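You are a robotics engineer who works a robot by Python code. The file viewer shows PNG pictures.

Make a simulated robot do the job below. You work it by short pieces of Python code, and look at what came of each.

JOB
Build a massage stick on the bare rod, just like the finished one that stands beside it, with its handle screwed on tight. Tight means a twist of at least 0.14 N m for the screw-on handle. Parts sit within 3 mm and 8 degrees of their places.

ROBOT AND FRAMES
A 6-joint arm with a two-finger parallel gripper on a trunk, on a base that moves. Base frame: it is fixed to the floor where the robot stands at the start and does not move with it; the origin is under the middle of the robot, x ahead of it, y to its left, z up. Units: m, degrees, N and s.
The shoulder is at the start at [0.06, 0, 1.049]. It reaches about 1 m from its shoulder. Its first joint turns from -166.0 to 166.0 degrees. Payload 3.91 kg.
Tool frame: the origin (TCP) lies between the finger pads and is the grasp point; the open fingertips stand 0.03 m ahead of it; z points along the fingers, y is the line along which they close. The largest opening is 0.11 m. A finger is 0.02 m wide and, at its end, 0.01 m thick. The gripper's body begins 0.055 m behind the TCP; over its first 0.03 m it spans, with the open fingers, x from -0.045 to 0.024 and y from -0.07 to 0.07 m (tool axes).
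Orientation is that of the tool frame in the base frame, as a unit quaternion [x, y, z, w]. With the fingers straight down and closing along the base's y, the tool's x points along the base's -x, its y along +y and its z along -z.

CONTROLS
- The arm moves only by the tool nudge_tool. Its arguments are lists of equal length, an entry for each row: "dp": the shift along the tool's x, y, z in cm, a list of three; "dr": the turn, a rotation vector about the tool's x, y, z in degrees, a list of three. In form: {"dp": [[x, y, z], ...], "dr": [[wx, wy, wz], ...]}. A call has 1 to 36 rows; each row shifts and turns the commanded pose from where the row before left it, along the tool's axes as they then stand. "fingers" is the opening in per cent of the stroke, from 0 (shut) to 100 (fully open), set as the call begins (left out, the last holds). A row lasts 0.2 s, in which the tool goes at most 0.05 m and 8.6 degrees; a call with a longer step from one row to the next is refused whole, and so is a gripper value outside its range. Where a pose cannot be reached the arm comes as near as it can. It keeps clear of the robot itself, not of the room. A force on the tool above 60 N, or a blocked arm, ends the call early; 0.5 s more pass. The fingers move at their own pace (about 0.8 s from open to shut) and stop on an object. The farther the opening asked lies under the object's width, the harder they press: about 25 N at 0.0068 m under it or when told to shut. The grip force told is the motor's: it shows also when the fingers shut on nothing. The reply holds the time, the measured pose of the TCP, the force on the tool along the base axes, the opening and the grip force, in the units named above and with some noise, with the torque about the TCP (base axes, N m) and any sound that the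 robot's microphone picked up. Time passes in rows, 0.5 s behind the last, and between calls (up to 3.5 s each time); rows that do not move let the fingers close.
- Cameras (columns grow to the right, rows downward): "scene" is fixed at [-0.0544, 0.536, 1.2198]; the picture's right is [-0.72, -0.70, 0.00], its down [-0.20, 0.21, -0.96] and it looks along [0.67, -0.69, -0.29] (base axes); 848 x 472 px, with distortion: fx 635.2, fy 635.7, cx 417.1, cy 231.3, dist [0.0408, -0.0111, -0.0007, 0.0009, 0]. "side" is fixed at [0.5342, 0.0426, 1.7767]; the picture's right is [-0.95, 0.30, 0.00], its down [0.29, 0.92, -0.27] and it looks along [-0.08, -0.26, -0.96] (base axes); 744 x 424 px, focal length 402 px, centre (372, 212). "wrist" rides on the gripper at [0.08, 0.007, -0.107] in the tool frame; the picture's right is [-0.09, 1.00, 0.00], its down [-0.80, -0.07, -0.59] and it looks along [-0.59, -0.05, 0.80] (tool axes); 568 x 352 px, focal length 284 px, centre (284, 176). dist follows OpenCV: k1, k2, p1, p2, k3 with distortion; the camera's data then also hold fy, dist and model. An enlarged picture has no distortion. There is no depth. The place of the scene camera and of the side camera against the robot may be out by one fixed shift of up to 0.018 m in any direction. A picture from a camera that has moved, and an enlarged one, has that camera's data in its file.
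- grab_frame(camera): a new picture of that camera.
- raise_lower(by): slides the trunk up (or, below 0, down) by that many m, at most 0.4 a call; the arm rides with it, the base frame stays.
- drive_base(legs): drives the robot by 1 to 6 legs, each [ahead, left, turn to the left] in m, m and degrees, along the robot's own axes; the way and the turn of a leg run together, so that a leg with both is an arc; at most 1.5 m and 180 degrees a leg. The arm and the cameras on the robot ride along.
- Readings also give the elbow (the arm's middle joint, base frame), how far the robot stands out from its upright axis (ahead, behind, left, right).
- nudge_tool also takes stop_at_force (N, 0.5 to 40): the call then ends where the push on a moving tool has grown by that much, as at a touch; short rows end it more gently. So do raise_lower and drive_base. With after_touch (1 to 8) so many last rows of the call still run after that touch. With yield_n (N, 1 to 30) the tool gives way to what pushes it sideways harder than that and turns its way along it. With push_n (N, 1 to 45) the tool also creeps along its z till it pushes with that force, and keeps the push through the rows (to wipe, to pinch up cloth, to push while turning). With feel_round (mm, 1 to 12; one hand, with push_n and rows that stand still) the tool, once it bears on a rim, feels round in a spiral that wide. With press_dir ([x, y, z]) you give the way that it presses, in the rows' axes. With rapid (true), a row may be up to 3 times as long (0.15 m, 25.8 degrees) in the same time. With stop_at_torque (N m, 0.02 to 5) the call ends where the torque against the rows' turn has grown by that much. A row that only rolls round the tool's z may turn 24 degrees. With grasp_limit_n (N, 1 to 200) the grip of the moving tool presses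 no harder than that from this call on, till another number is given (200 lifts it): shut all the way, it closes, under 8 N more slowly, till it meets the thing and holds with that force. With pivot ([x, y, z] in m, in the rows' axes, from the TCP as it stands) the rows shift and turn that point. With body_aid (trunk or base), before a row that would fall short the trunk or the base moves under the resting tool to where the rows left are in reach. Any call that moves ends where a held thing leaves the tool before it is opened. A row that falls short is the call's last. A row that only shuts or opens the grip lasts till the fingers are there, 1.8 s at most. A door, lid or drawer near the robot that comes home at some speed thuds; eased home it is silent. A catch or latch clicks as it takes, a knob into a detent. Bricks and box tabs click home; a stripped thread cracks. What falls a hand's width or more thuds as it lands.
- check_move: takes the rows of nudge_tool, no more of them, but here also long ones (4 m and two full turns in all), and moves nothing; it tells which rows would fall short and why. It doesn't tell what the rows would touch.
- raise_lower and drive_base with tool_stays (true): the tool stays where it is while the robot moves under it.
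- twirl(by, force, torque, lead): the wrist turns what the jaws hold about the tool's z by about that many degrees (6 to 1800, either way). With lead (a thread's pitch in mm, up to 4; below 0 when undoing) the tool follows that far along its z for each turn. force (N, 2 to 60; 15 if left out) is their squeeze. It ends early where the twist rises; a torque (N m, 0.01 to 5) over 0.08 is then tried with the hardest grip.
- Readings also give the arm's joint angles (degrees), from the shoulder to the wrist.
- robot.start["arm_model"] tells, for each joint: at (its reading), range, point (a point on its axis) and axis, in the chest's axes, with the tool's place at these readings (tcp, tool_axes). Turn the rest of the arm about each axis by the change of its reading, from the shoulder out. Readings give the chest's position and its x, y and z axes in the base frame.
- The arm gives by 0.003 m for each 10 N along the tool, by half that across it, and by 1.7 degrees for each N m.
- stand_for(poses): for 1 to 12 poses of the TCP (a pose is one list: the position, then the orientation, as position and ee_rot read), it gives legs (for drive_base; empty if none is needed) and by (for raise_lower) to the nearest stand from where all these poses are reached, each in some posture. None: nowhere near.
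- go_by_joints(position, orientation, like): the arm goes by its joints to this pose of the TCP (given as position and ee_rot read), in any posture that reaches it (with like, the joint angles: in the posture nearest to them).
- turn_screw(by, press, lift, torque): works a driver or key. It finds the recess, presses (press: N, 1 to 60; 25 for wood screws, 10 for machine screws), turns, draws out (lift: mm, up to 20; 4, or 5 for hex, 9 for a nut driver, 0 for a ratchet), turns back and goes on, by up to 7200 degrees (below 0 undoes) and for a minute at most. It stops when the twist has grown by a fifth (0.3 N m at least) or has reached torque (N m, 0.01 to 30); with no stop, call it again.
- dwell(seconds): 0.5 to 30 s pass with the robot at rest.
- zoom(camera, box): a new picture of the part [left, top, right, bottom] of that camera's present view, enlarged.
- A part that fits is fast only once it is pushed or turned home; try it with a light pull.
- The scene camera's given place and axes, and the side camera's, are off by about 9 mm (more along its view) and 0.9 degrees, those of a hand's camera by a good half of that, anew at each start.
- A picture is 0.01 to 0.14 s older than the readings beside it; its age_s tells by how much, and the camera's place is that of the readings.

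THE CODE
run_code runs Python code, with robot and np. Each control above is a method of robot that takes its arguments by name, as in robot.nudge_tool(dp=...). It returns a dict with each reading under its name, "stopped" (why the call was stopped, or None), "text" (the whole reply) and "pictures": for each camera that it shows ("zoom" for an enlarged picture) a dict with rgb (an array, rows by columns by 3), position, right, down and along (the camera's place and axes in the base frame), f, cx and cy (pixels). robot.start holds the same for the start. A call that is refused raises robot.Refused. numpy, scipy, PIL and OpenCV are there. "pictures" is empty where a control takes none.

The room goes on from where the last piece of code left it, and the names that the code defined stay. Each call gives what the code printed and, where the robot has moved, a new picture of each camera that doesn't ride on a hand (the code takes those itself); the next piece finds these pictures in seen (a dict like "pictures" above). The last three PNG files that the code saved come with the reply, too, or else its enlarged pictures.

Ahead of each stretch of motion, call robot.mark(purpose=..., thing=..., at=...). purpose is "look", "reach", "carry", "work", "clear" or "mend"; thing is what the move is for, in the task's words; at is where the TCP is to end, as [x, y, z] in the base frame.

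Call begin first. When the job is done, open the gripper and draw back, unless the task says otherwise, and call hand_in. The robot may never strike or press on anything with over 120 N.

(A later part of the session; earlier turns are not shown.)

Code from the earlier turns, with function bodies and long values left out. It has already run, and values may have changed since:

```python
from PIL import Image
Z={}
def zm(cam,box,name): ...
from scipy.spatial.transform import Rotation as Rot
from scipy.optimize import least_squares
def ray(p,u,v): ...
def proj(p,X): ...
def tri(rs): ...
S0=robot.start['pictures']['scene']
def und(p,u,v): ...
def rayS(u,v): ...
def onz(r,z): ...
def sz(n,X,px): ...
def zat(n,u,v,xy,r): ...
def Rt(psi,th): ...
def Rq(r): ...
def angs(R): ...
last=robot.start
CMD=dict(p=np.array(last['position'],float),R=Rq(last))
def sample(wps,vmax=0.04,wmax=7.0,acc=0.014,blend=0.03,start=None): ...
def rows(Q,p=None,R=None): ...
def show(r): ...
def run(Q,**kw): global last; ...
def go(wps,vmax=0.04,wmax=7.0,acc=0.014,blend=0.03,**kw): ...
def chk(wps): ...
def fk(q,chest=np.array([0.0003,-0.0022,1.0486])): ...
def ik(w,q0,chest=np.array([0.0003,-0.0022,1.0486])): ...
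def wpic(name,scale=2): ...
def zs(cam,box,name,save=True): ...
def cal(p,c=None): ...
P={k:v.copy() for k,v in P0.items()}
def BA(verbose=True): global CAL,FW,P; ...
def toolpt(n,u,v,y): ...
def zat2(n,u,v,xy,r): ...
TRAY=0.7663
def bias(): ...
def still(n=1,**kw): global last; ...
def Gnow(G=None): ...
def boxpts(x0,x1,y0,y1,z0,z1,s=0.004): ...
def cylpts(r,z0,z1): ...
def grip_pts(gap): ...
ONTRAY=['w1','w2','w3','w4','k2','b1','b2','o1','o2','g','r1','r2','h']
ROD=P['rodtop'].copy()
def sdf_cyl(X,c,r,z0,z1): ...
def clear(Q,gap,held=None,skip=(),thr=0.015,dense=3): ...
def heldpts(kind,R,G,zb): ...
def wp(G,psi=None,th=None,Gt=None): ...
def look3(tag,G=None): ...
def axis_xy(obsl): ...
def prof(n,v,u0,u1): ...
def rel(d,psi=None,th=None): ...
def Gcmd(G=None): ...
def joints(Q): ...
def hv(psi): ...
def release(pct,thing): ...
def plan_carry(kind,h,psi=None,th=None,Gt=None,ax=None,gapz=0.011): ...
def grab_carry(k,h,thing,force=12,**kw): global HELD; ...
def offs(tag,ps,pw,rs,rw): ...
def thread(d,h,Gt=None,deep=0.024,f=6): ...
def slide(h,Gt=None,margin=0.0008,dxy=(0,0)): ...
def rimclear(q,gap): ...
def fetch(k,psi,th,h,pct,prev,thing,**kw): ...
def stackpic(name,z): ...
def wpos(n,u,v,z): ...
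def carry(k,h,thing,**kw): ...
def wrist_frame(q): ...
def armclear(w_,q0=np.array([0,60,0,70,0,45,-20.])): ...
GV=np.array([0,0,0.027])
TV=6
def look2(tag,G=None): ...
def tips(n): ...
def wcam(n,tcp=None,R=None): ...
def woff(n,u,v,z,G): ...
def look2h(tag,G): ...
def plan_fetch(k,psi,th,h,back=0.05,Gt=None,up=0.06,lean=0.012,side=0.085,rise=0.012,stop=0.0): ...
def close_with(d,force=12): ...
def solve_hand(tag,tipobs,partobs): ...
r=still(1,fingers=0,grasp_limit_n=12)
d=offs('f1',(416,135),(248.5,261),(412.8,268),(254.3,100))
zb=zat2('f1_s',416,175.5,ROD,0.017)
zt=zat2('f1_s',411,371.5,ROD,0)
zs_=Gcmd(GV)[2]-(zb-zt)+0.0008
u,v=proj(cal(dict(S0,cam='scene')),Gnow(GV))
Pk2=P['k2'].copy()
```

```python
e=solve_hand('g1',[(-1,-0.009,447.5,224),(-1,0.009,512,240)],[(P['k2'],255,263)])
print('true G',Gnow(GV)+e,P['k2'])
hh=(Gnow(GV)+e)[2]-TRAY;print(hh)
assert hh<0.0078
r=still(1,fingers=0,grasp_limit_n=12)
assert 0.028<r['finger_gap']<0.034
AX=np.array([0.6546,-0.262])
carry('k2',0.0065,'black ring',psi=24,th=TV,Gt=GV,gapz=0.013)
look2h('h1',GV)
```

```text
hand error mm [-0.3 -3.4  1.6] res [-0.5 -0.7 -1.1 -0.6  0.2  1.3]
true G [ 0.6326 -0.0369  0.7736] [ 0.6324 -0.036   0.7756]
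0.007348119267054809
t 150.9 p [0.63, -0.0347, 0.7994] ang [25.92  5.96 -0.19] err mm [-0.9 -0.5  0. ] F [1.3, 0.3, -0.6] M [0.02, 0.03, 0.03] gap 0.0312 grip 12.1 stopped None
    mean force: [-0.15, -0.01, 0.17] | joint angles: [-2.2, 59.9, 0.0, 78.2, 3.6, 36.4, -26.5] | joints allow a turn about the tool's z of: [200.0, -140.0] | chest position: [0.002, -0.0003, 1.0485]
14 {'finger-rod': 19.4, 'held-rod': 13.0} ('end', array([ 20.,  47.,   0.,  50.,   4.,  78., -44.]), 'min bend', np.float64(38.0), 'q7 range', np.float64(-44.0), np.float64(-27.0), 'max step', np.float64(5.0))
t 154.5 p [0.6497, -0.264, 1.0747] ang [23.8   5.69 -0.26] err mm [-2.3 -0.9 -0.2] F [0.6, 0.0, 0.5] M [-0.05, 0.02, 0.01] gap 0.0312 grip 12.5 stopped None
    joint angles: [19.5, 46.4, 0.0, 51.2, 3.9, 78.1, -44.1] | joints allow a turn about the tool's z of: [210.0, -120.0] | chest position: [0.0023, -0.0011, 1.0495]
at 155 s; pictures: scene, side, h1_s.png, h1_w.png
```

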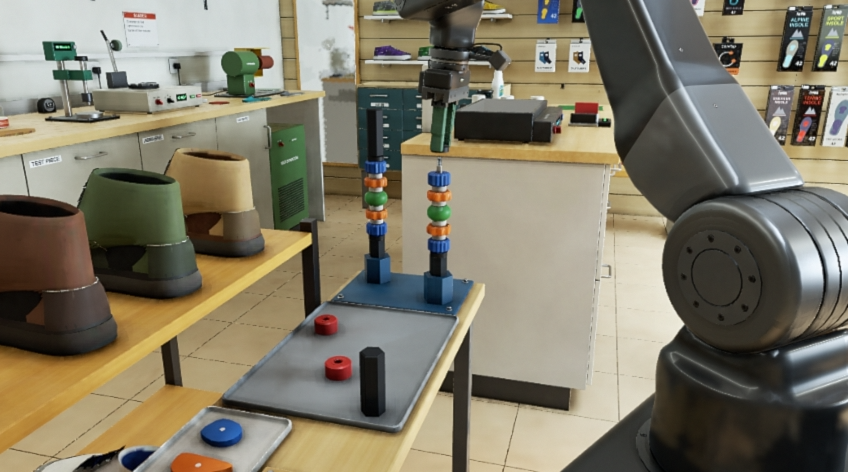

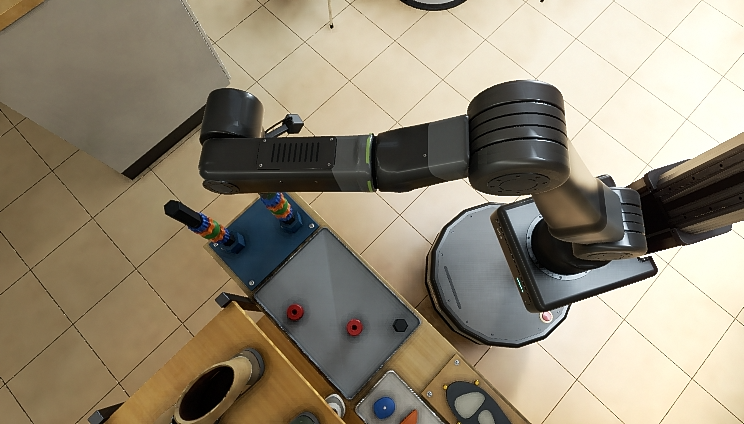

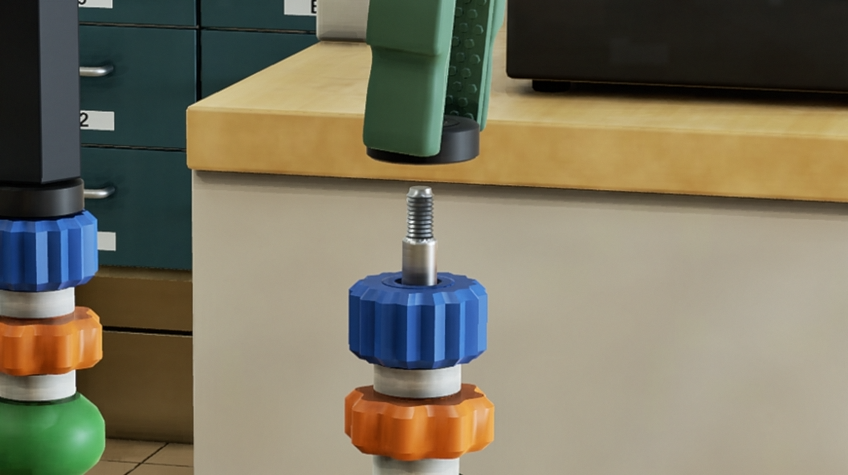

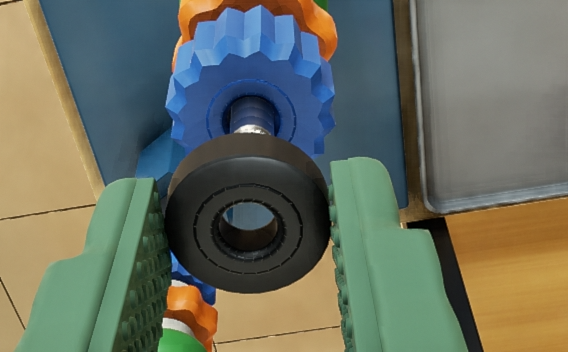

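```python
d=offs('h1',(423.2,148),(248.5,229),(419.2,255),(252,120))
zb=zat2('h1_s',423,163.5,ROD,0.0155);zt=zat2('h1_s',418,281,ROD,0);print(zb,zt,zb-zt)
assert np.linalg.norm(d)<0.0035 and 0.03<zb-zt<0.042
go([rel([d[0],d[1],-0.006]),rel([d[0],d[1],-(zb-zt)+0.0003])],vmax=0.0055,acc=0.004,blend=0.003,stop_at_force=5)
print(Gcmd(GV))
u,v=proj(cal(dict(S0,cam='scene')),Gnow(GV));zs('scene',[u-80,v-45,u+80,v+50],'h2_s')
zs('scene',[320,338,430,424],'hs');zs('side',[365,305,435,345],'hd')
```

```text
part [ 0.6529 -0.2625] rod [ 0.6535 -0.262 ] Gcmd [ 0.6487 -0.2646  1.0473] diff mm [0.58 0.45]
1.0385012461562353 1.0026102415892666 0.0358910045669687
t 156.4 p [0.6505, -0.2627, 1.0393] ang [23.81  5.71 -0.15] err mm [-2.1 -0.   0. ] F [-0.7, -0.3, 1.8] M [0.01, 0.0, 0.01] gap 0.0312 grip 12.3 stopped None
    joint angles: [19.4, 48.2, 0.0, 53.9, 3.9, 73.6, -44.3] | joints allow a turn about the tool's z of: [210.0, -120.0] | chest position: [0.0023, -0.0012, 1.0496]
[ 0.6552 -0.2615  1.0124]
at 156 s; pictures: scene, side, h2_s.png, hs.png, hd.png
```

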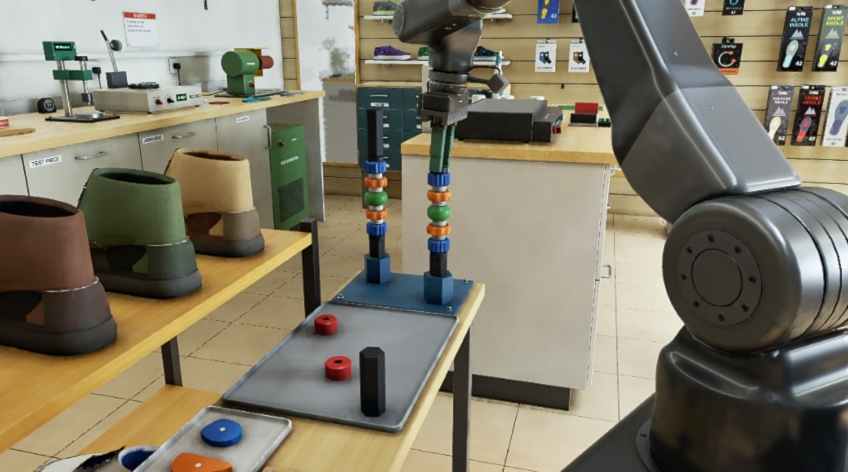

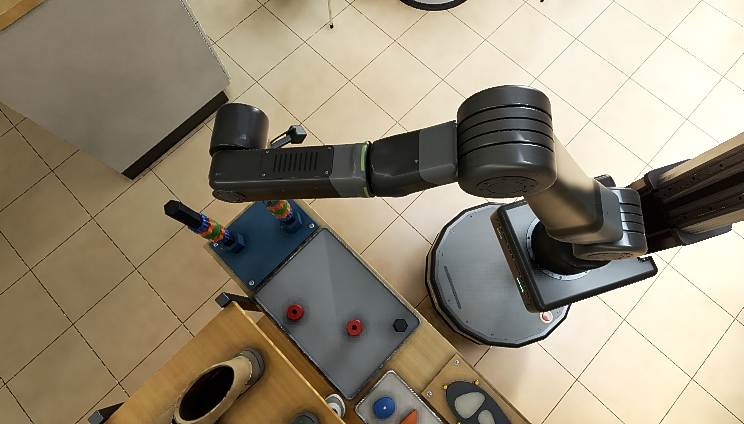

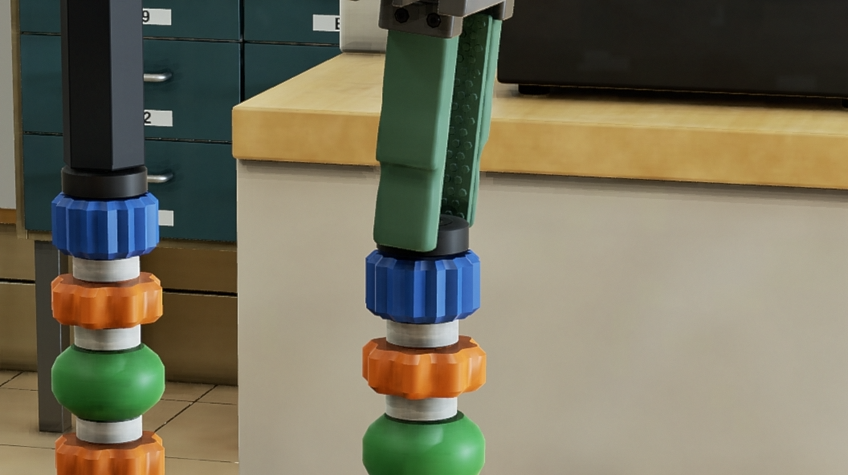

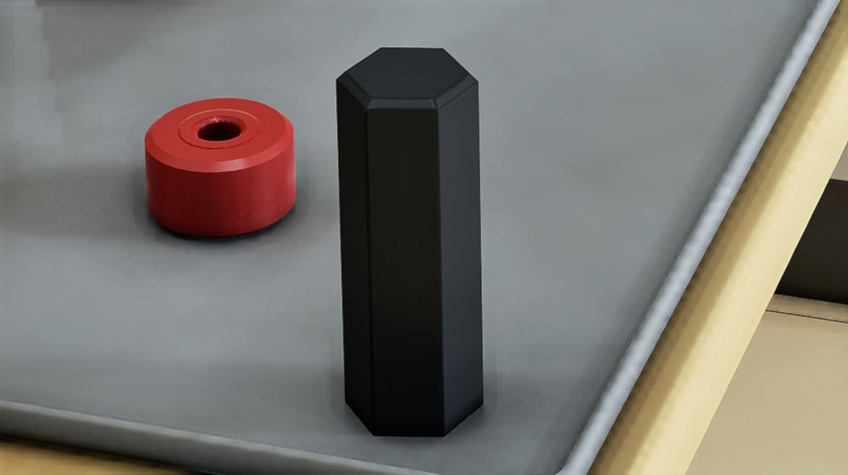

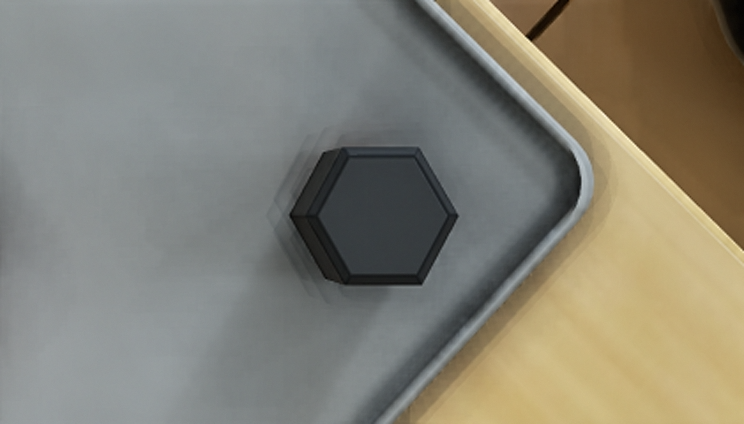

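```python
c=cal(Z['hd']);V=np.array([onz(ray(c,u,v),0.847) for u,v in[(459,215),(420,147),(343,147),(306,216),(346,284),(422,284)]]);m=V.mean(0)
an=np.degrees(np.arctan2(V[:,1]-m[1],V[:,0]-m[0]));print(m,P['h'],an%60,np.linalg.norm(V-m,axis=1))
print('bottom',zat2('hs',410,436,P['h'],0.0138),'top',zat2('hs',408,73,P['h'],0))
im=Z['D_s']['rgb'];col=Z['K_s']['rgb'][262:325,412:428].astype(float).mean((1,2));print(col.round(0))
Image.fromarray(Z['K_w']['rgb'][60:180,180:290]).resize((660,720),Image.BICUBIC).save('thr.png')
col=col-col.mean();seg=col[14:54];seg=seg-seg.mean();fs=np.linspace(0.1,0.4,601);A=[abs((seg*np.hanning(len(seg))*np.exp(2j*np.pi*f*np.arange(len(seg)))).sum()) for f in fs];per=1/fs[np.argmax(A)]
print('period px',per,'pitch mm',(zat2('K_s',420,280,ROD,0.003)-zat2('K_s',420,280+per,ROD,0.003))*1000,'tip',zat2('K_s',420,267,ROD,0),'shoulder',zat2('K_s',419,319,ROD,0.003))
for w_ in[(0.4735,0.0615,0.829,42.7,0),(0.654,-0.262,1.125,42.7,0),(0.654,-0.262,1.08,42.7,0)]: print(clear([w_],0.053,thr=0.03,skip=('h',)),*armclear(w_))
```

```text
[0.4712 0.0578 0.847 ] [0.4725 0.0575 0.849 ] [43.0341 42.3926 43.0818 43.3058 42.9663 42.7303] [0.0159 0.0159 0.0159 0.0159 0.0158 0.0158]
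bottom 0.7656421670283424 top 0.8491810792022922
[ 59.  55.  73. 112. 115. 118. 138. 149. 158. 165. 166. 170. 180. 161.  85.  52.  91. 101.  76.  50.  72.  94.  83.  60.  76. 101.  98.  69.  59.  94. 103.
  83.  48.  80.  98.  91.  57.  69. 115. 122.  83.  48.  92. 113.  90.  51.  65.  97.  90.  57.  59. 107. 118.  79.  37.  68. 122. 144. 164. 162. 158. 131.
 110.]
period px 4.395604395604395 pitch mm 1.2360721825550591 tip 1.028880729671518 shoulder 1.0147637747248814
{} {'boots': 170, 'rod': 300, 'stack': 286, 'fin': 373} [-18.  48.   0. 104.   0.  28. -25.]
{} {'boots': 252, 'rod': 259, 'stack': 283, 'fin': 212} [ 18.  48.   0.  41.   0.  91. -61.]
{} {'boots': 252, 'rod': 214, 'stack': 238, 'fin': 174} [ 18.  49.   0.  46.   0.  85. -61.]
at 156 s; pictures: thr.png
```

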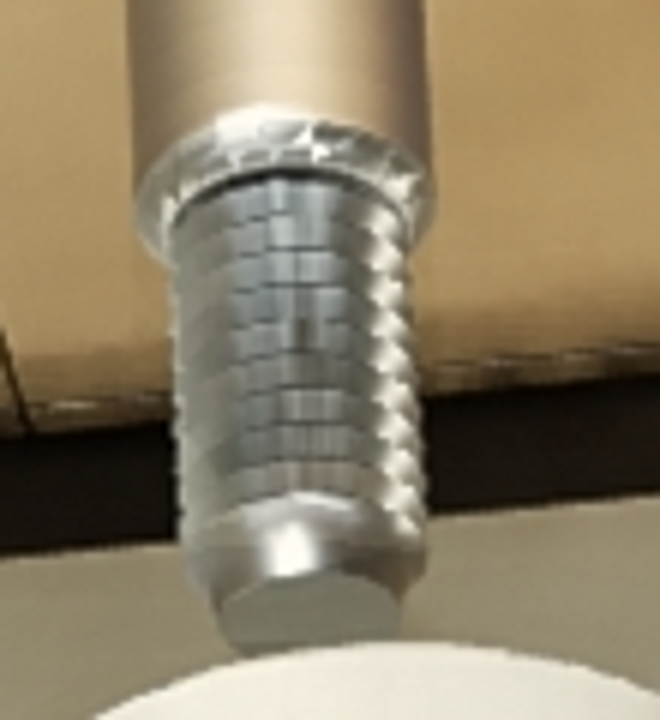

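```python
STACK=[1.013];G0=np.zeros(3);PH=42.9
P['h'][:2]=[0.472,0.0577]
tg=np.array([0.4725,0.0622,0.828])
W=[rel(-hv(24)*0.045+[0,0,0.012]),(0.555,-0.17,1.03,30,4),(tg[0],tg[1],0.925,PH,0),(*tg,PH,0)]
Q=sample(W,blend=[0.022,0.05,0.04],acc=0.011);c=clear(Q,0.055,thr=0.03);print(len(Q),c,joints(Q))
assert min(c.values())>3
release(50,'black ring')
robot.mark(purpose='reach',thing='handle',at=tg.tolist())
run(Q)
u,v=proj(cal(dict(S0,cam='scene')),np.r_[P['h'][:2],0.81]);zs('scene',[u-80,v-45,u+80,v+45],'i1_s');zs('wrist',[175,60,395,196],'i1_w');tips('i1_s')
```

```text
17 {'finger-h': 7.5, 'finger-rod': 21.0, 'finger-stack': 5.0} ('end', array([-18.,  48.,   0., 104.,   0.,  28., -25.]), 'min bend', np.float64(28.0), 'q7 range', np.float64(-47.0), np.float64(-25.0), 'max step', np.float64(7.0))
t 157.4 p [0.65, -0.2627, 1.0395] ang [23.81  5.71 -0.15] err mm [-2.6 -0.   0.2] F [-0.1, -0.4, 0.4] M [0.01, -0.02, -0.04] gap 0.0553 grip 0.0 stopped None
    mean force: [-0.11, -0.25, 0.95] | joint angles: [19.4, 48.2, 0.0, 54.0, 4.0, 73.6, -44.3] | joints allow a turn about the tool's z of: [210.0, -120.0] | chest position: [0.0023, -0.0012, 1.0495]
t 161.9 p [0.471, 0.0605, 0.8264] ang [42.82 -0.32  0.13] err mm [-1.5 -1.7 -1.6] F [0.4, -0.7, -0.1] M [-0.01, 0.03, 0.01] gap 0.0553 grip 0.0 stopped None
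    joint angles: [-17.5, 48.1, 0.0, 104.3, -0.2, 27.8, -25.2] | joints allow a turn about the tool's z of: [190.0, -140.0] | chest position: [0.0007, 0.0015, 1.0485]
1 -0.009 366.4 360.8
1 0.009 444.8 361.6
-1 -0.009 390.7 238.2
-1 0.009 464.1 238.9
at 162 s; pictures: scene, side, i1_s.png, i1_w.png, i1_s_t.png
```

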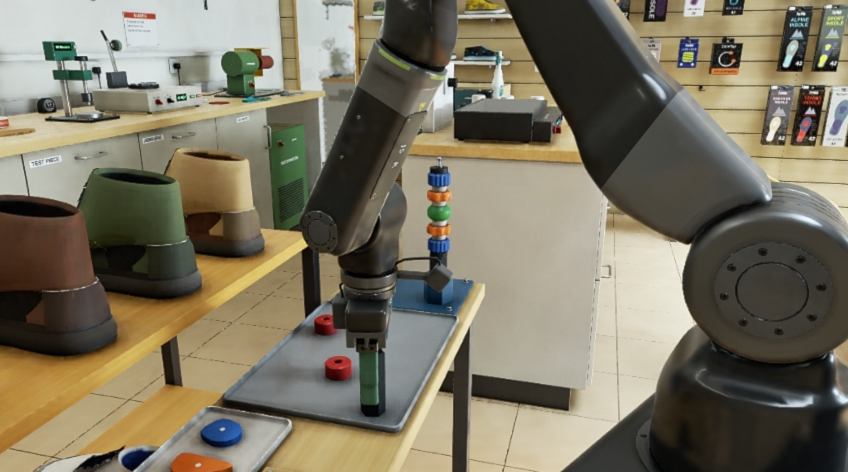

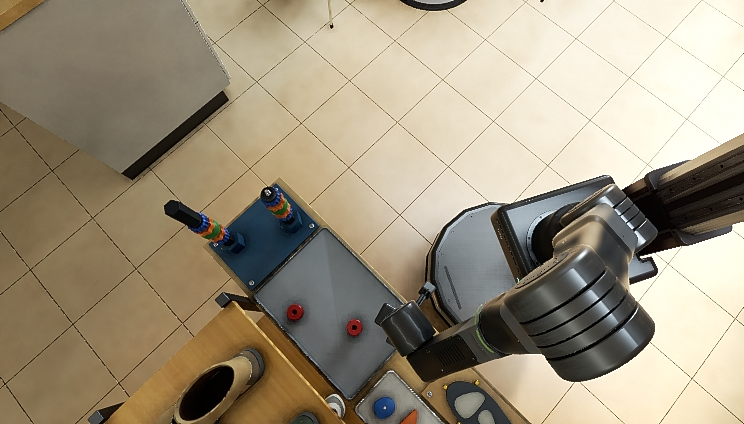

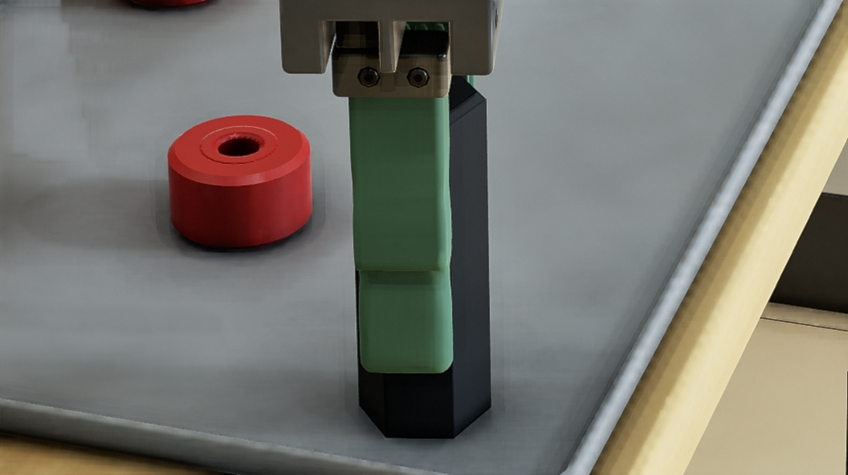

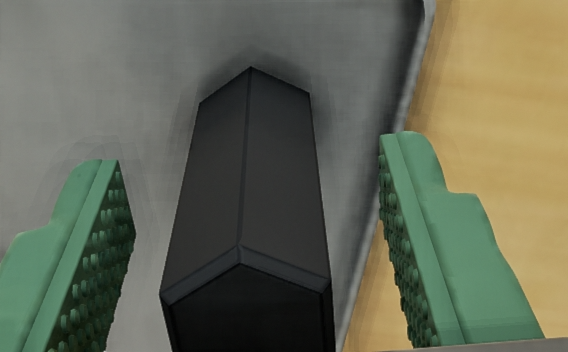

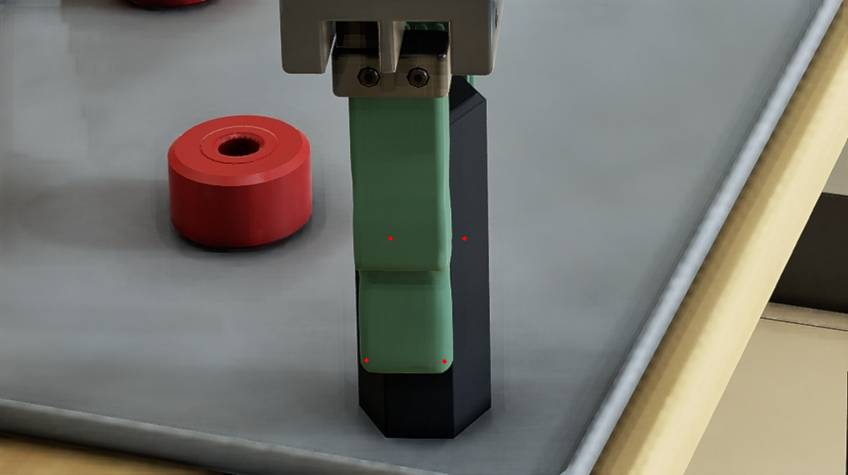

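```python
def fit_handle(n,pts,x0=(0,0,0.06,0,0,0),free=(0,1,2,3)):
    p=Z[n];c=wcam(n,tcp=np.zeros(3),R=np.eye(3));x0=np.array(x0,float)
    def f(y):
        x=x0.copy();x[list(free)]=y;Rm=Rot.from_rotvec([x[4],x[5],x[3]]).as_matrix();r=[]
        for ang,h,u,v in pts: r+=list(proj(c,x[:3]+Rm@[0.0159*np.cos(np.radians(ang)),0.0159*np.sin(np.radians(ang)),-h])-(u,v))
        return r
    s=least_squares(f,x0[list(free)],x_scale=0.001);x=x0.copy();x[list(free)]=s.x;print('bottom centre in tool mm',(x[:3]*1000).round(2),'angles',np.degrees(x[3:]).round(2),'res',s.fun.round(1));return x
pts=[(0,0,251,66),(-60,0,199,103),(60,0,310,93),(0,0.081,239,245),(-60,0.081,160,291),(60,0.081,331,278)]
x=fit_handle('i1_w',pts);x2=fit_handle('i1_w',pts,free=(0,1,2,3,4,5))
ps=Z['i1_s'];c=cal(ps)
# scene: finger's middle against the handle's middle, along the tool's x
for v,uf in[(340,406.5),(110,399.3)]:
    a=toolpt('i1_s',uf,v,0.0277+(0.01 if v>300 else 0.014));print('finger mid',a)
print('handle mid',toolpt('i1_s',425,405,0.0), toolpt('i1_s',420,437,0.0138))
```

```text
bottom centre in tool mm [ 0.08  0.89 62.58] angles [0.33 0.   0.  ] res [-0.3  0.1  0.6 -0.6 -0.8 -0.2  0.2 -1.3  0.6  1.  -0.4  0.8]
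bottom centre in tool mm [ 0.14  0.96 62.25] angles [ 0.31 -0.03 -0.12] res [-0.1  0.3  0.7 -0.4 -0.6 -0.1  0.1 -1.5  0.2  0.9 -0.3  0.8]
finger mid [0.0015 0.0377 0.0181]
finger mid [ 0.0017  0.0417 -0.0414]
handle mid [0.0013 0.     0.0586] [0.0014 0.0138 0.0584]
at 162 s; pictures: none, as the robot has not moved
```

```python
r=close_with(CMD['R']@np.array([0.0001,0.0009,0]),force=20)
assert 0.024<r['finger_gap']<0.03
ONTRAY.remove('h');AX=np.array([0.655,-0.2618]);HB=0.0625
zh=ROD[2]+HB+0.010
dv=CMD['p'][:2]-AX;dv/=np.linalg.norm(dv)
W=[rel([0,0,0.06]),(*(AX+dv*0.09),zh+0.002,PH,0),(*(AX+dv*0.012),zh+0.014,PH,0),(*AX,zh,PH,0)]
Q=sample(W,blend=[0.03,0.05,0.015],acc=0.011);c=clear(Q,0.0275,cylpts(0.016,-0.02,HB+0.001),thr=0.03);print(len(Q),c,joints(Q))
assert min(c.values())>4
robot.mark(purpose='carry',thing='handle',at=[*AX.tolist(),ROD[2]+HB-0.002])
run(Q)
u,v=proj(cal(dict(S0,cam='scene')),ROD);zs('scene',[u-70,v-50,u+70,v+28],'j1_s');zs('wrist',[190,20,380,138],'j1_w');zs('wrist',[175,60,395,196],'j1_w2')
```

```text
t 163.5 p [0.4709, 0.0616, 0.8263] ang [42.82 -0.4  -0.09] err mm [-0.9 -1.2 -1.7] F [-0.1, 0.0, -1.0] M [-0.05, 0.03, 0.0] gap 0.0274 grip 18.8 stopped None
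    joint angles: [-17.7, 48.0, 0.0, 104.5, -0.5, 27.5, -24.7] | joints allow a turn about the tool's z of: [190.0, -140.0] | chest position: [0.0007, 0.0016, 1.0485]
17 {'held-rod': 16.8} ('end', array([ 18.,  48.,   0.,  44.,   0.,  88., -61.]), 'min bend', np.float64(29.0), 'q7 range', np.float64(-61.0), np.float64(-25.0), 'max step', np.float64(7.0))
t 167.4 p [0.6527, -0.263, 1.1013] ang [42.82 -0.3  -0.13] err mm [-2.3 -1.2  0.3] F [0.1, 0.1, -0.5] M [0.04, -0.02, 0.0] gap 0.0274 grip 18.7 stopped None
    joint angles: [18.1, 47.8, 0.0, 45.0, -0.2, 87.1, -60.9] | joints allow a turn about the tool's z of: [230.0, -110.0] | chest position: [0.0016, 0.0002, 1.0502]
at 167 s; pictures: scene, side, j1_s.png, j1_w.png, j1_w2.png
```

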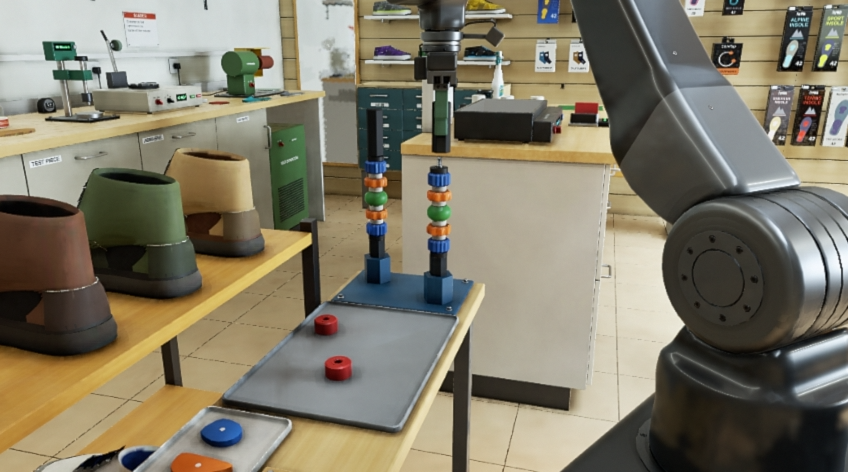

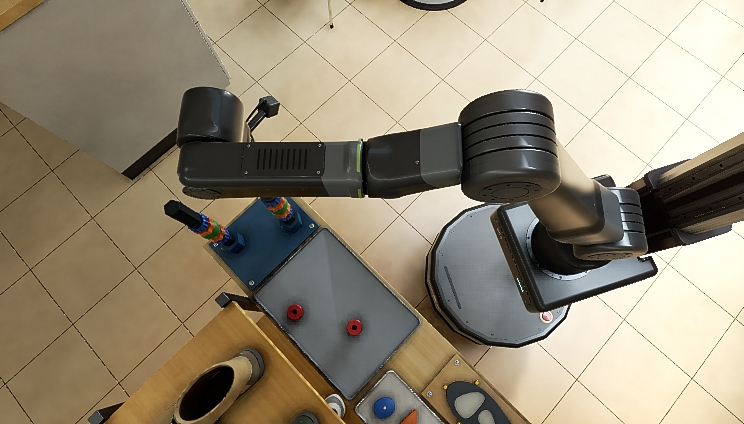

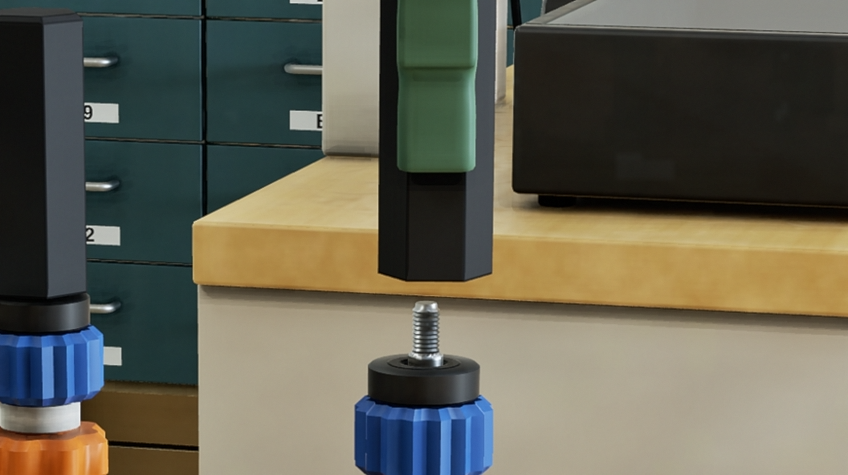

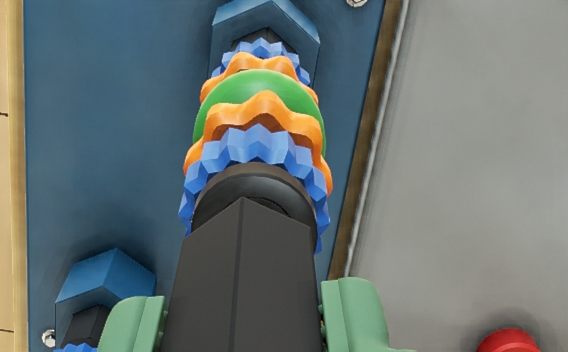

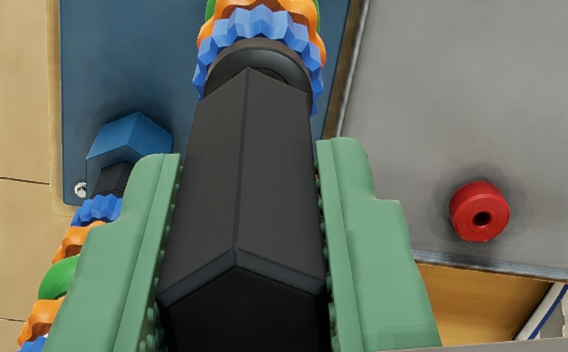

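```python
x=fit_handle('j1_w2',[(0,0,248,66.5),(-60,0,199,103),(60,0,306.5,93),(0,0.081,235.5,246),(-60,0.081,157,292),(60,0.081,327,279)],free=(0,1,2,3,4,5))
c=wcam('j1_w');p=Z['j1_w'];Xb=p['tcp']+p['R']@x[:3];ub=proj(c,Xb);print('bottom centre px',ub)
def axy(sobs,wobs):
    A=[];b=[]
    for cam,(u,v) in((cal(Z['j1_s']),sobs),(c,wobs)):
        o,d=ray(cam,u,v);m=np.array([-d[1],d[0]]);m/=np.linalg.norm(m);A.append(m);b.append(m@o[:2])
    return np.linalg.solve(np.array(A),np.array(b))
hb=axy((435.3,274),ub);print('handle',hb)
for nm,w_ in[('ring',(253.8,228)),('blue',(254.5,215)),('orange',(258,182)),('green',(260,140)),('stand',(266.5,33))]:
    print(nm,((axy((426,310),w_)-hb)*1000).round(2))
zb=zat2('j1_s',435,274,ROD,0);print('bottom z',zb,'tip',zat2('j1_s',426,303,ROD,0),'shoulder',zat2('j1_s',426,355,ROD,0),'ring top',zat2('j1_s',424,364.5,ROD,0))
```

```text
bottom centre in tool mm [-0.2   0.4  63.21] angles [ 0.13 -0.1   0.17] res [ 0.6  0.1 -1.1 -0.1  0.5 -0.  -0.1 -1.2  0.7  0.8 -0.6  0.4]
bottom centre px [251.3763 266.3997]
handle [ 0.6515 -0.2635]
ring [1.97 1.5 ]
blue [1.95 1.52]
orange [1.56 1.94]
green [1.49 2.03]
stand [0.67 2.93]
bottom z 1.0371283126731525 tip 1.0289653795108498 shoulder 1.0142780558102042 ring top 1.0115770549725422
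at 167 s; pictures: none, as the robot has not moved
```

```python
z0=CMD['p'].copy();zr0=last['position'][2]
Q=np.array([rel([0.0012,0.0011,-0.002]),rel([0.0018,0.0017,-0.0045])]+[rel([0.0018,0.0017,-z]) for z in np.arange(0.007,0.0181,0.0015)])
r=run(Q,stop_at_force=3)
print('went down',zr0-r['position'][2])
u,v=proj(cal(dict(S0,cam='scene')),ROD);zs('scene',[u-70,v-50,u+70,v+28],'k1_s');zs('wrist',[190,20,380,138],'k1_w')
```

```text
t 170.2 p [0.6557, -0.2623, 1.0848] ang [42.82 -0.21  0.08] err mm [-1.1 -2.2  1.3] F [-0.5, -0.6, 0.3] M [0.07, 0.17, 0.06] gap 0.0274 grip 19.2 stopped stopped in row 10: the force on the tool changed by as much as was asked; the commanded pose now lies on the row's line, as far along as the tool got
    joint angles: [17.9, 49.0, 0.0, 45.7, -0.2, 85.5, -60.8] | joints allow a turn about the tool's z of: [230.0, -110.0] | chest position: [0.0015, 0.0002, 1.0502] | stopped in row 10: the force on the tool changed by as much as was asked; the commanded pose now lies on the row's line, as far along as the tool got
went down 0.01649999999999996
at 170 s; pictures: scene, side, k1_s.png, k1_w.png
```

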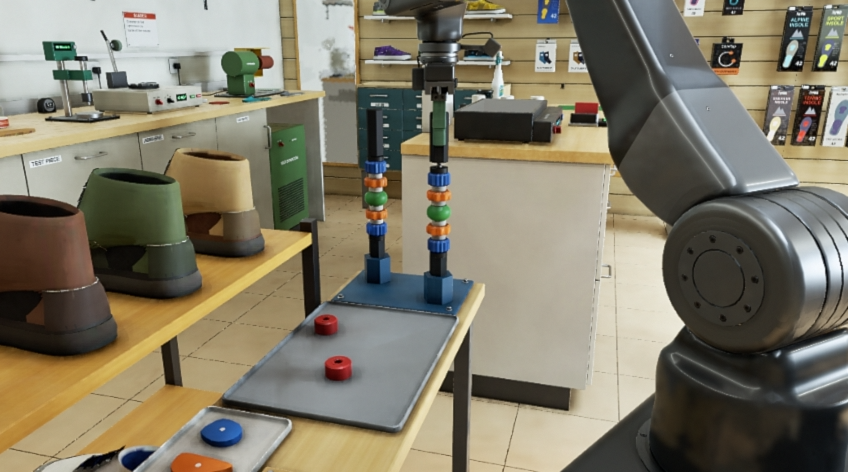

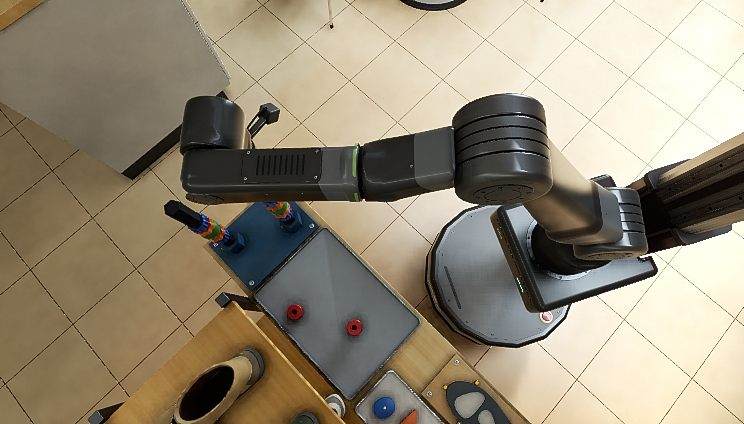

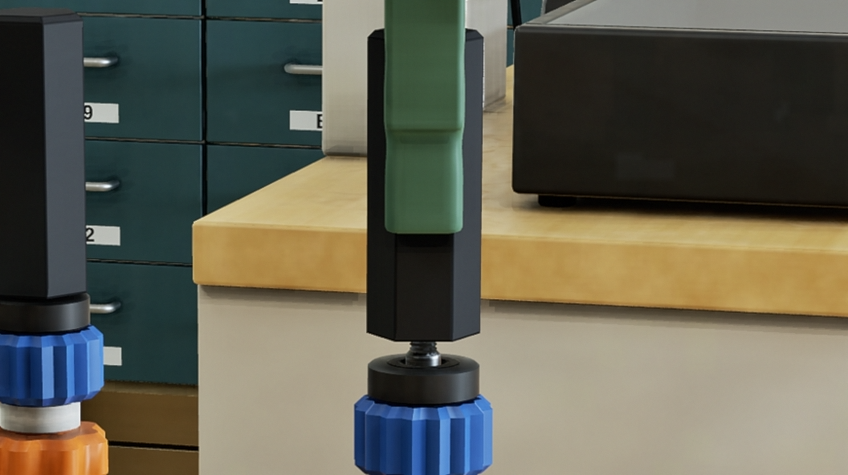

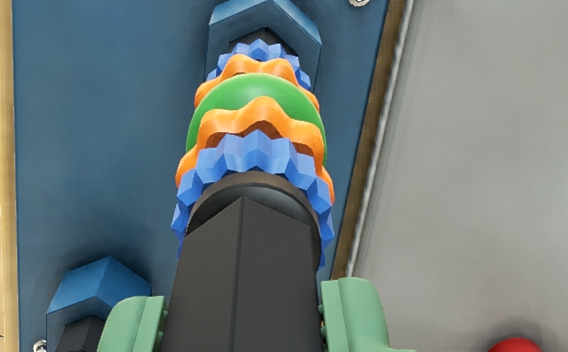

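```python
robot.mark(purpose='work',thing='handle',at=[last['position'][0],last['position'][1],last['position'][2]-0.006])
r=robot.twirl(by=540,force=15,lead=1.25,torque=0.07);last=r;print(r['text'])
u,v=proj(cal(dict(S0,cam='scene')),ROD);zs('scene',[u-70,v-50,u+70,v+28],'l1_s')
```

```text
time_s: 198.8
position: [0.6548, -0.2623, 1.0819]
ee_rot: [0.931, 0.366, -0.007, 0.004]
ft_force: [0.3, -0.3, 0.1]
mean force: [-0.15, 0.14, -0.03]
moment: [-0.03, 0.0, 0.02]
finger_gap: 0.0426
grip_force: 0.2
joint angles: [17.7, 48.7, 0.0, 46.5, -0.9, 85.0, 119.5]
elbow: [0.3376, -0.0889, 1.3709]
trunk travel left (down, up): [-0.464, 0.076]
robot x, y, heading: [0.0007, 0.0045, 0.0]
stands out: [0.743, 0.28, 0.28, 0.319]
chest position: [0.0016, 0.0002, 1.0502]
chest axes: [[1.0, 0.0, -0.0017], [0.0, 1.0, 0.0008], [0.0017, -0.0008, 1.0]]
fingers rolled: 540.0
strokes: 4
at 199 s; pictures: scene, side, l1_s.png
```

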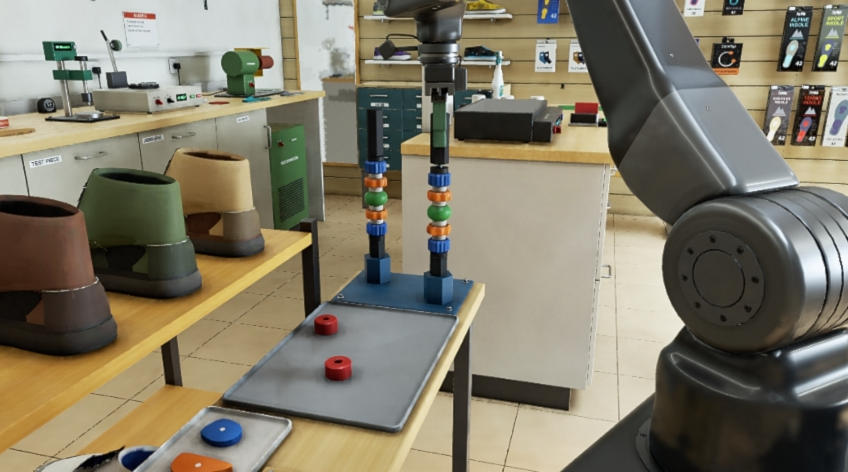

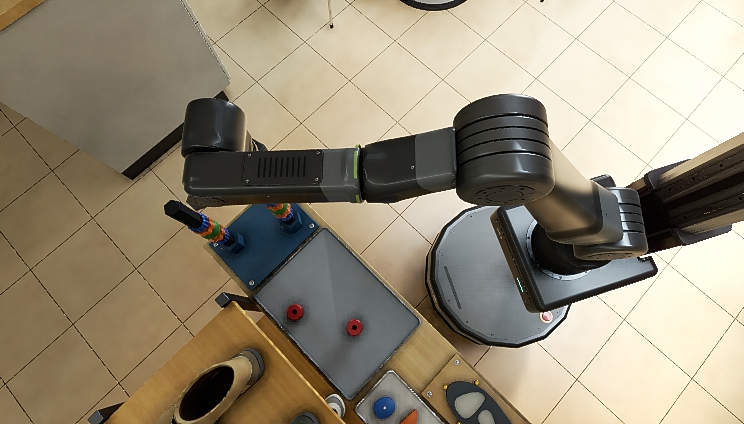

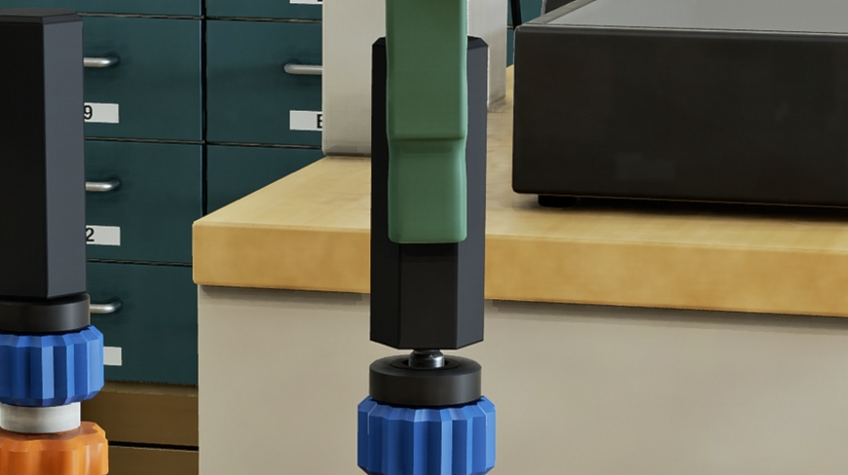

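```python
r=robot.twirl(by=1800,force=15,lead=1.25,torque=0.21);last=r;print(r['text'])
u,v=proj(cal(dict(S0,cam='scene')),ROD);zs('scene',[u-85,v-55,u+55,v+23],'m1_s')
```

```text
time_s: 263.9
position: [0.6551, -0.2621, 1.079]
ee_rot: [0.659, 0.752, -0.006, -0.002]
ft_force: [0.3, 0.3, 0.3]
mean force: [0.01, 0.14, -0.02]
moment: [-0.04, 0.0, 0.04]
finger_gap: 0.0435
grip_force: 0.1
joint angles: [17.8, 49.1, 0.0, 46.1, -0.4, 85.2, 64.6]
elbow: [0.3338, -0.0888, 1.3667]
trunk travel left (down, up): [-0.464, 0.076]
robot x, y, heading: [0.0007, 0.0045, 0.0]
stands out: [0.719, 0.28, 0.28, 0.308]
chest position: [0.0016, 0.0002, 1.0502]
chest axes: [[1.0, 0.0, -0.0017], [0.0, 1.0, 0.0008], [0.0017, -0.0008, 1.0]]
fingers rolled: 881.0
strokes: 7
stopped: the twist at the wrist rose to the torque asked for
at 264 s; pictures: scene, side, m1_s.png
```

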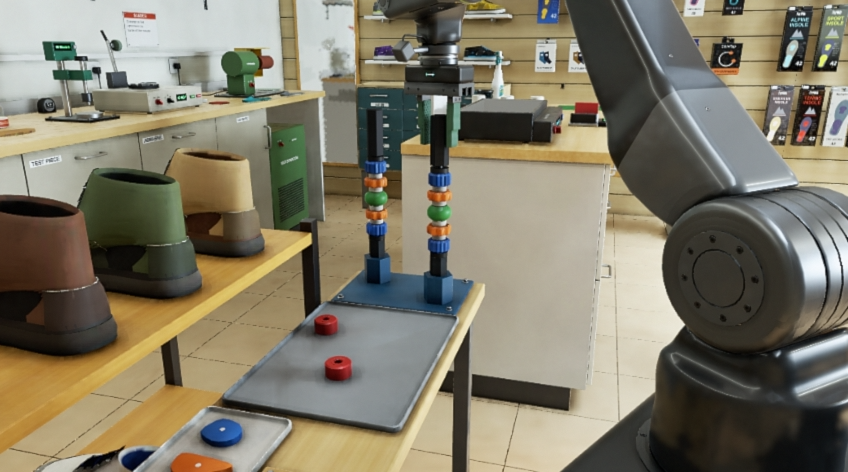

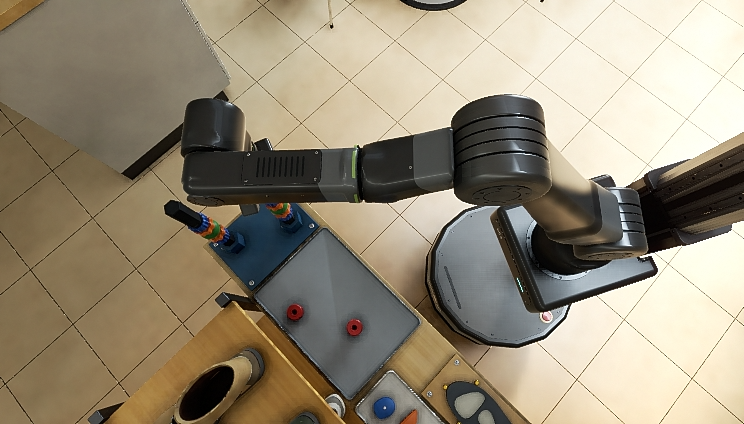

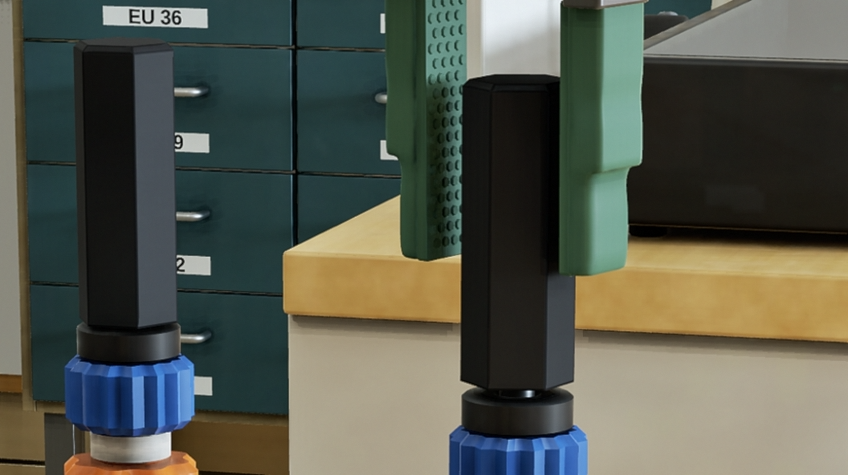

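```python
zs('scene',[355,135,460,195],'n1')
for nm,box in[('n2',[352,148,402,176]),('n3',[415,155,465,183])]:
    p=zs('scene',box,nm,save=False);print(nm,p['f'],p['cx'],p['cy'])
def crop(n,X,w=90,h=55,s=4):
    p=Z[n];u,v=proj(cal(p),X).round().astype(int);im=p['rgb'][v-h:v+h,u-w:u+w].astype(float);im=(255*(im/255)**0.6).astype(np.uint8);print(u-w,v-h);return np.array(Image.fromarray(im).resize((2*w*s,2*h*s),Image.BICUBIC))
Ft,e=tri([ray(cal(Z['c']),272,53),ray(cal(Z['k']),254,47)]);print('finished top',Ft,e)
Image.fromarray(np.hstack([crop('n1',np.r_[Ft[:2],1.012]),crop('n1',np.r_[ROD[:2],1.012])])).save('n_cmp.png')
print('tops',zat2('m1_s',123,44,Ft,0),zat2('m1_s',520,80,ROD,0))
```

```text
n2 10047.2 1058.0 1332.3
n3 10047.2 62.2 1221.8
finished top [ 0.8048 -0.2531  1.0981] [np.float64(0.000285570645237002), np.float64(0.00028557064523687735)]
79 113
585 196
tops 1.0979053812627384 1.0987911985047252
at 264 s; pictures: n1.png, n_cmp.png
```

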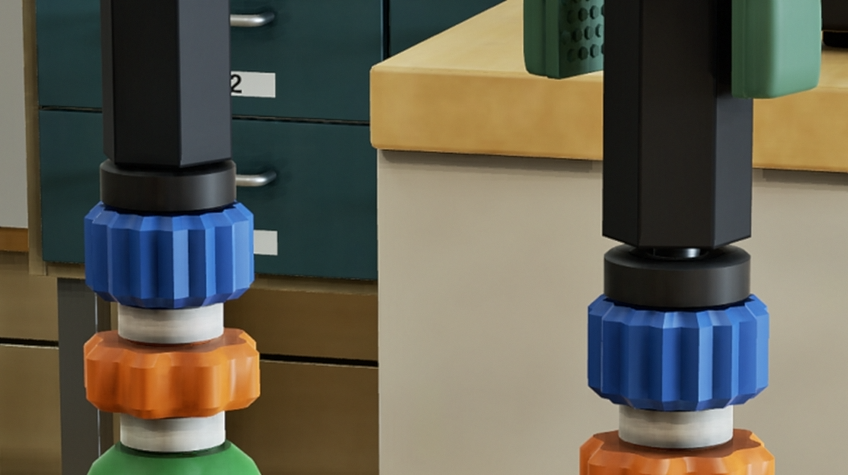

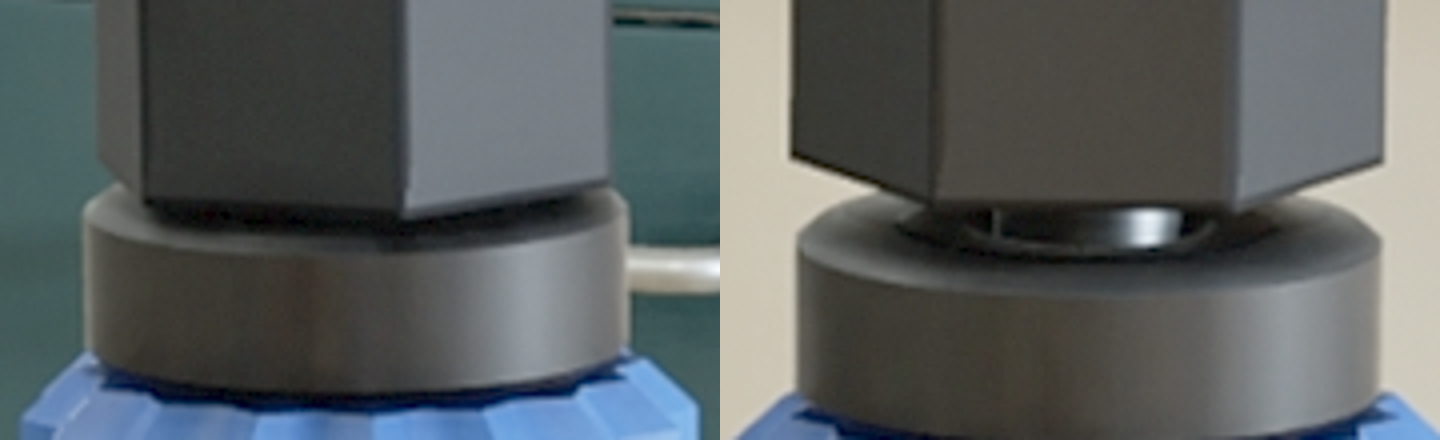

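```python
zs('scene',[335,215,475,293],'o1',save=False)
Image.fromarray(np.hstack([crop('o1',np.r_[Ft[:2],0.854],80,55),crop('o1',np.r_[ROD[:2],0.854],80,55)])).save('o_cmp.png')
Image.fromarray(np.hstack([crop('m1_s',np.r_[Ft[:2],1.096],80,35),crop('m1_s',np.r_[ROD[:2],1.096],80,35)])).save('o_top.png')
Image.fromarray(crop('j1_s',np.r_[ROD[:2],1.019],90,55)).save('o_sh.png')
def zc(n,o,px,xy,r=0,s=4): return round(zat2(n,o[0]+px[0]/s,o[1]+px[1]/s,xy,r),4)
print('finished: handle bottom',zc('n1',(79,113),(355,171),Ft),'ring top front',zc('n1',(79,113),(355,252),Ft,0.0157),'ring bottom front',zc('n1',(79,113),(355,395),Ft,0.0157))
print('mine:     handle bottom',zc('n1',(585,196),(368,160),ROD),'ring top front',zc('n1',(585,196),(368,295),ROD,0.0157))
```

```text
173 85
544 188
45 15
440 55
336 283
finished: handle bottom 1.0149 ring top front 1.0129 ring bottom front 1.0046
mine:     handle bottom 1.0154 ring top front 1.0111
at 264 s; pictures: o_cmp.png, o_top.png, o_sh.png
```

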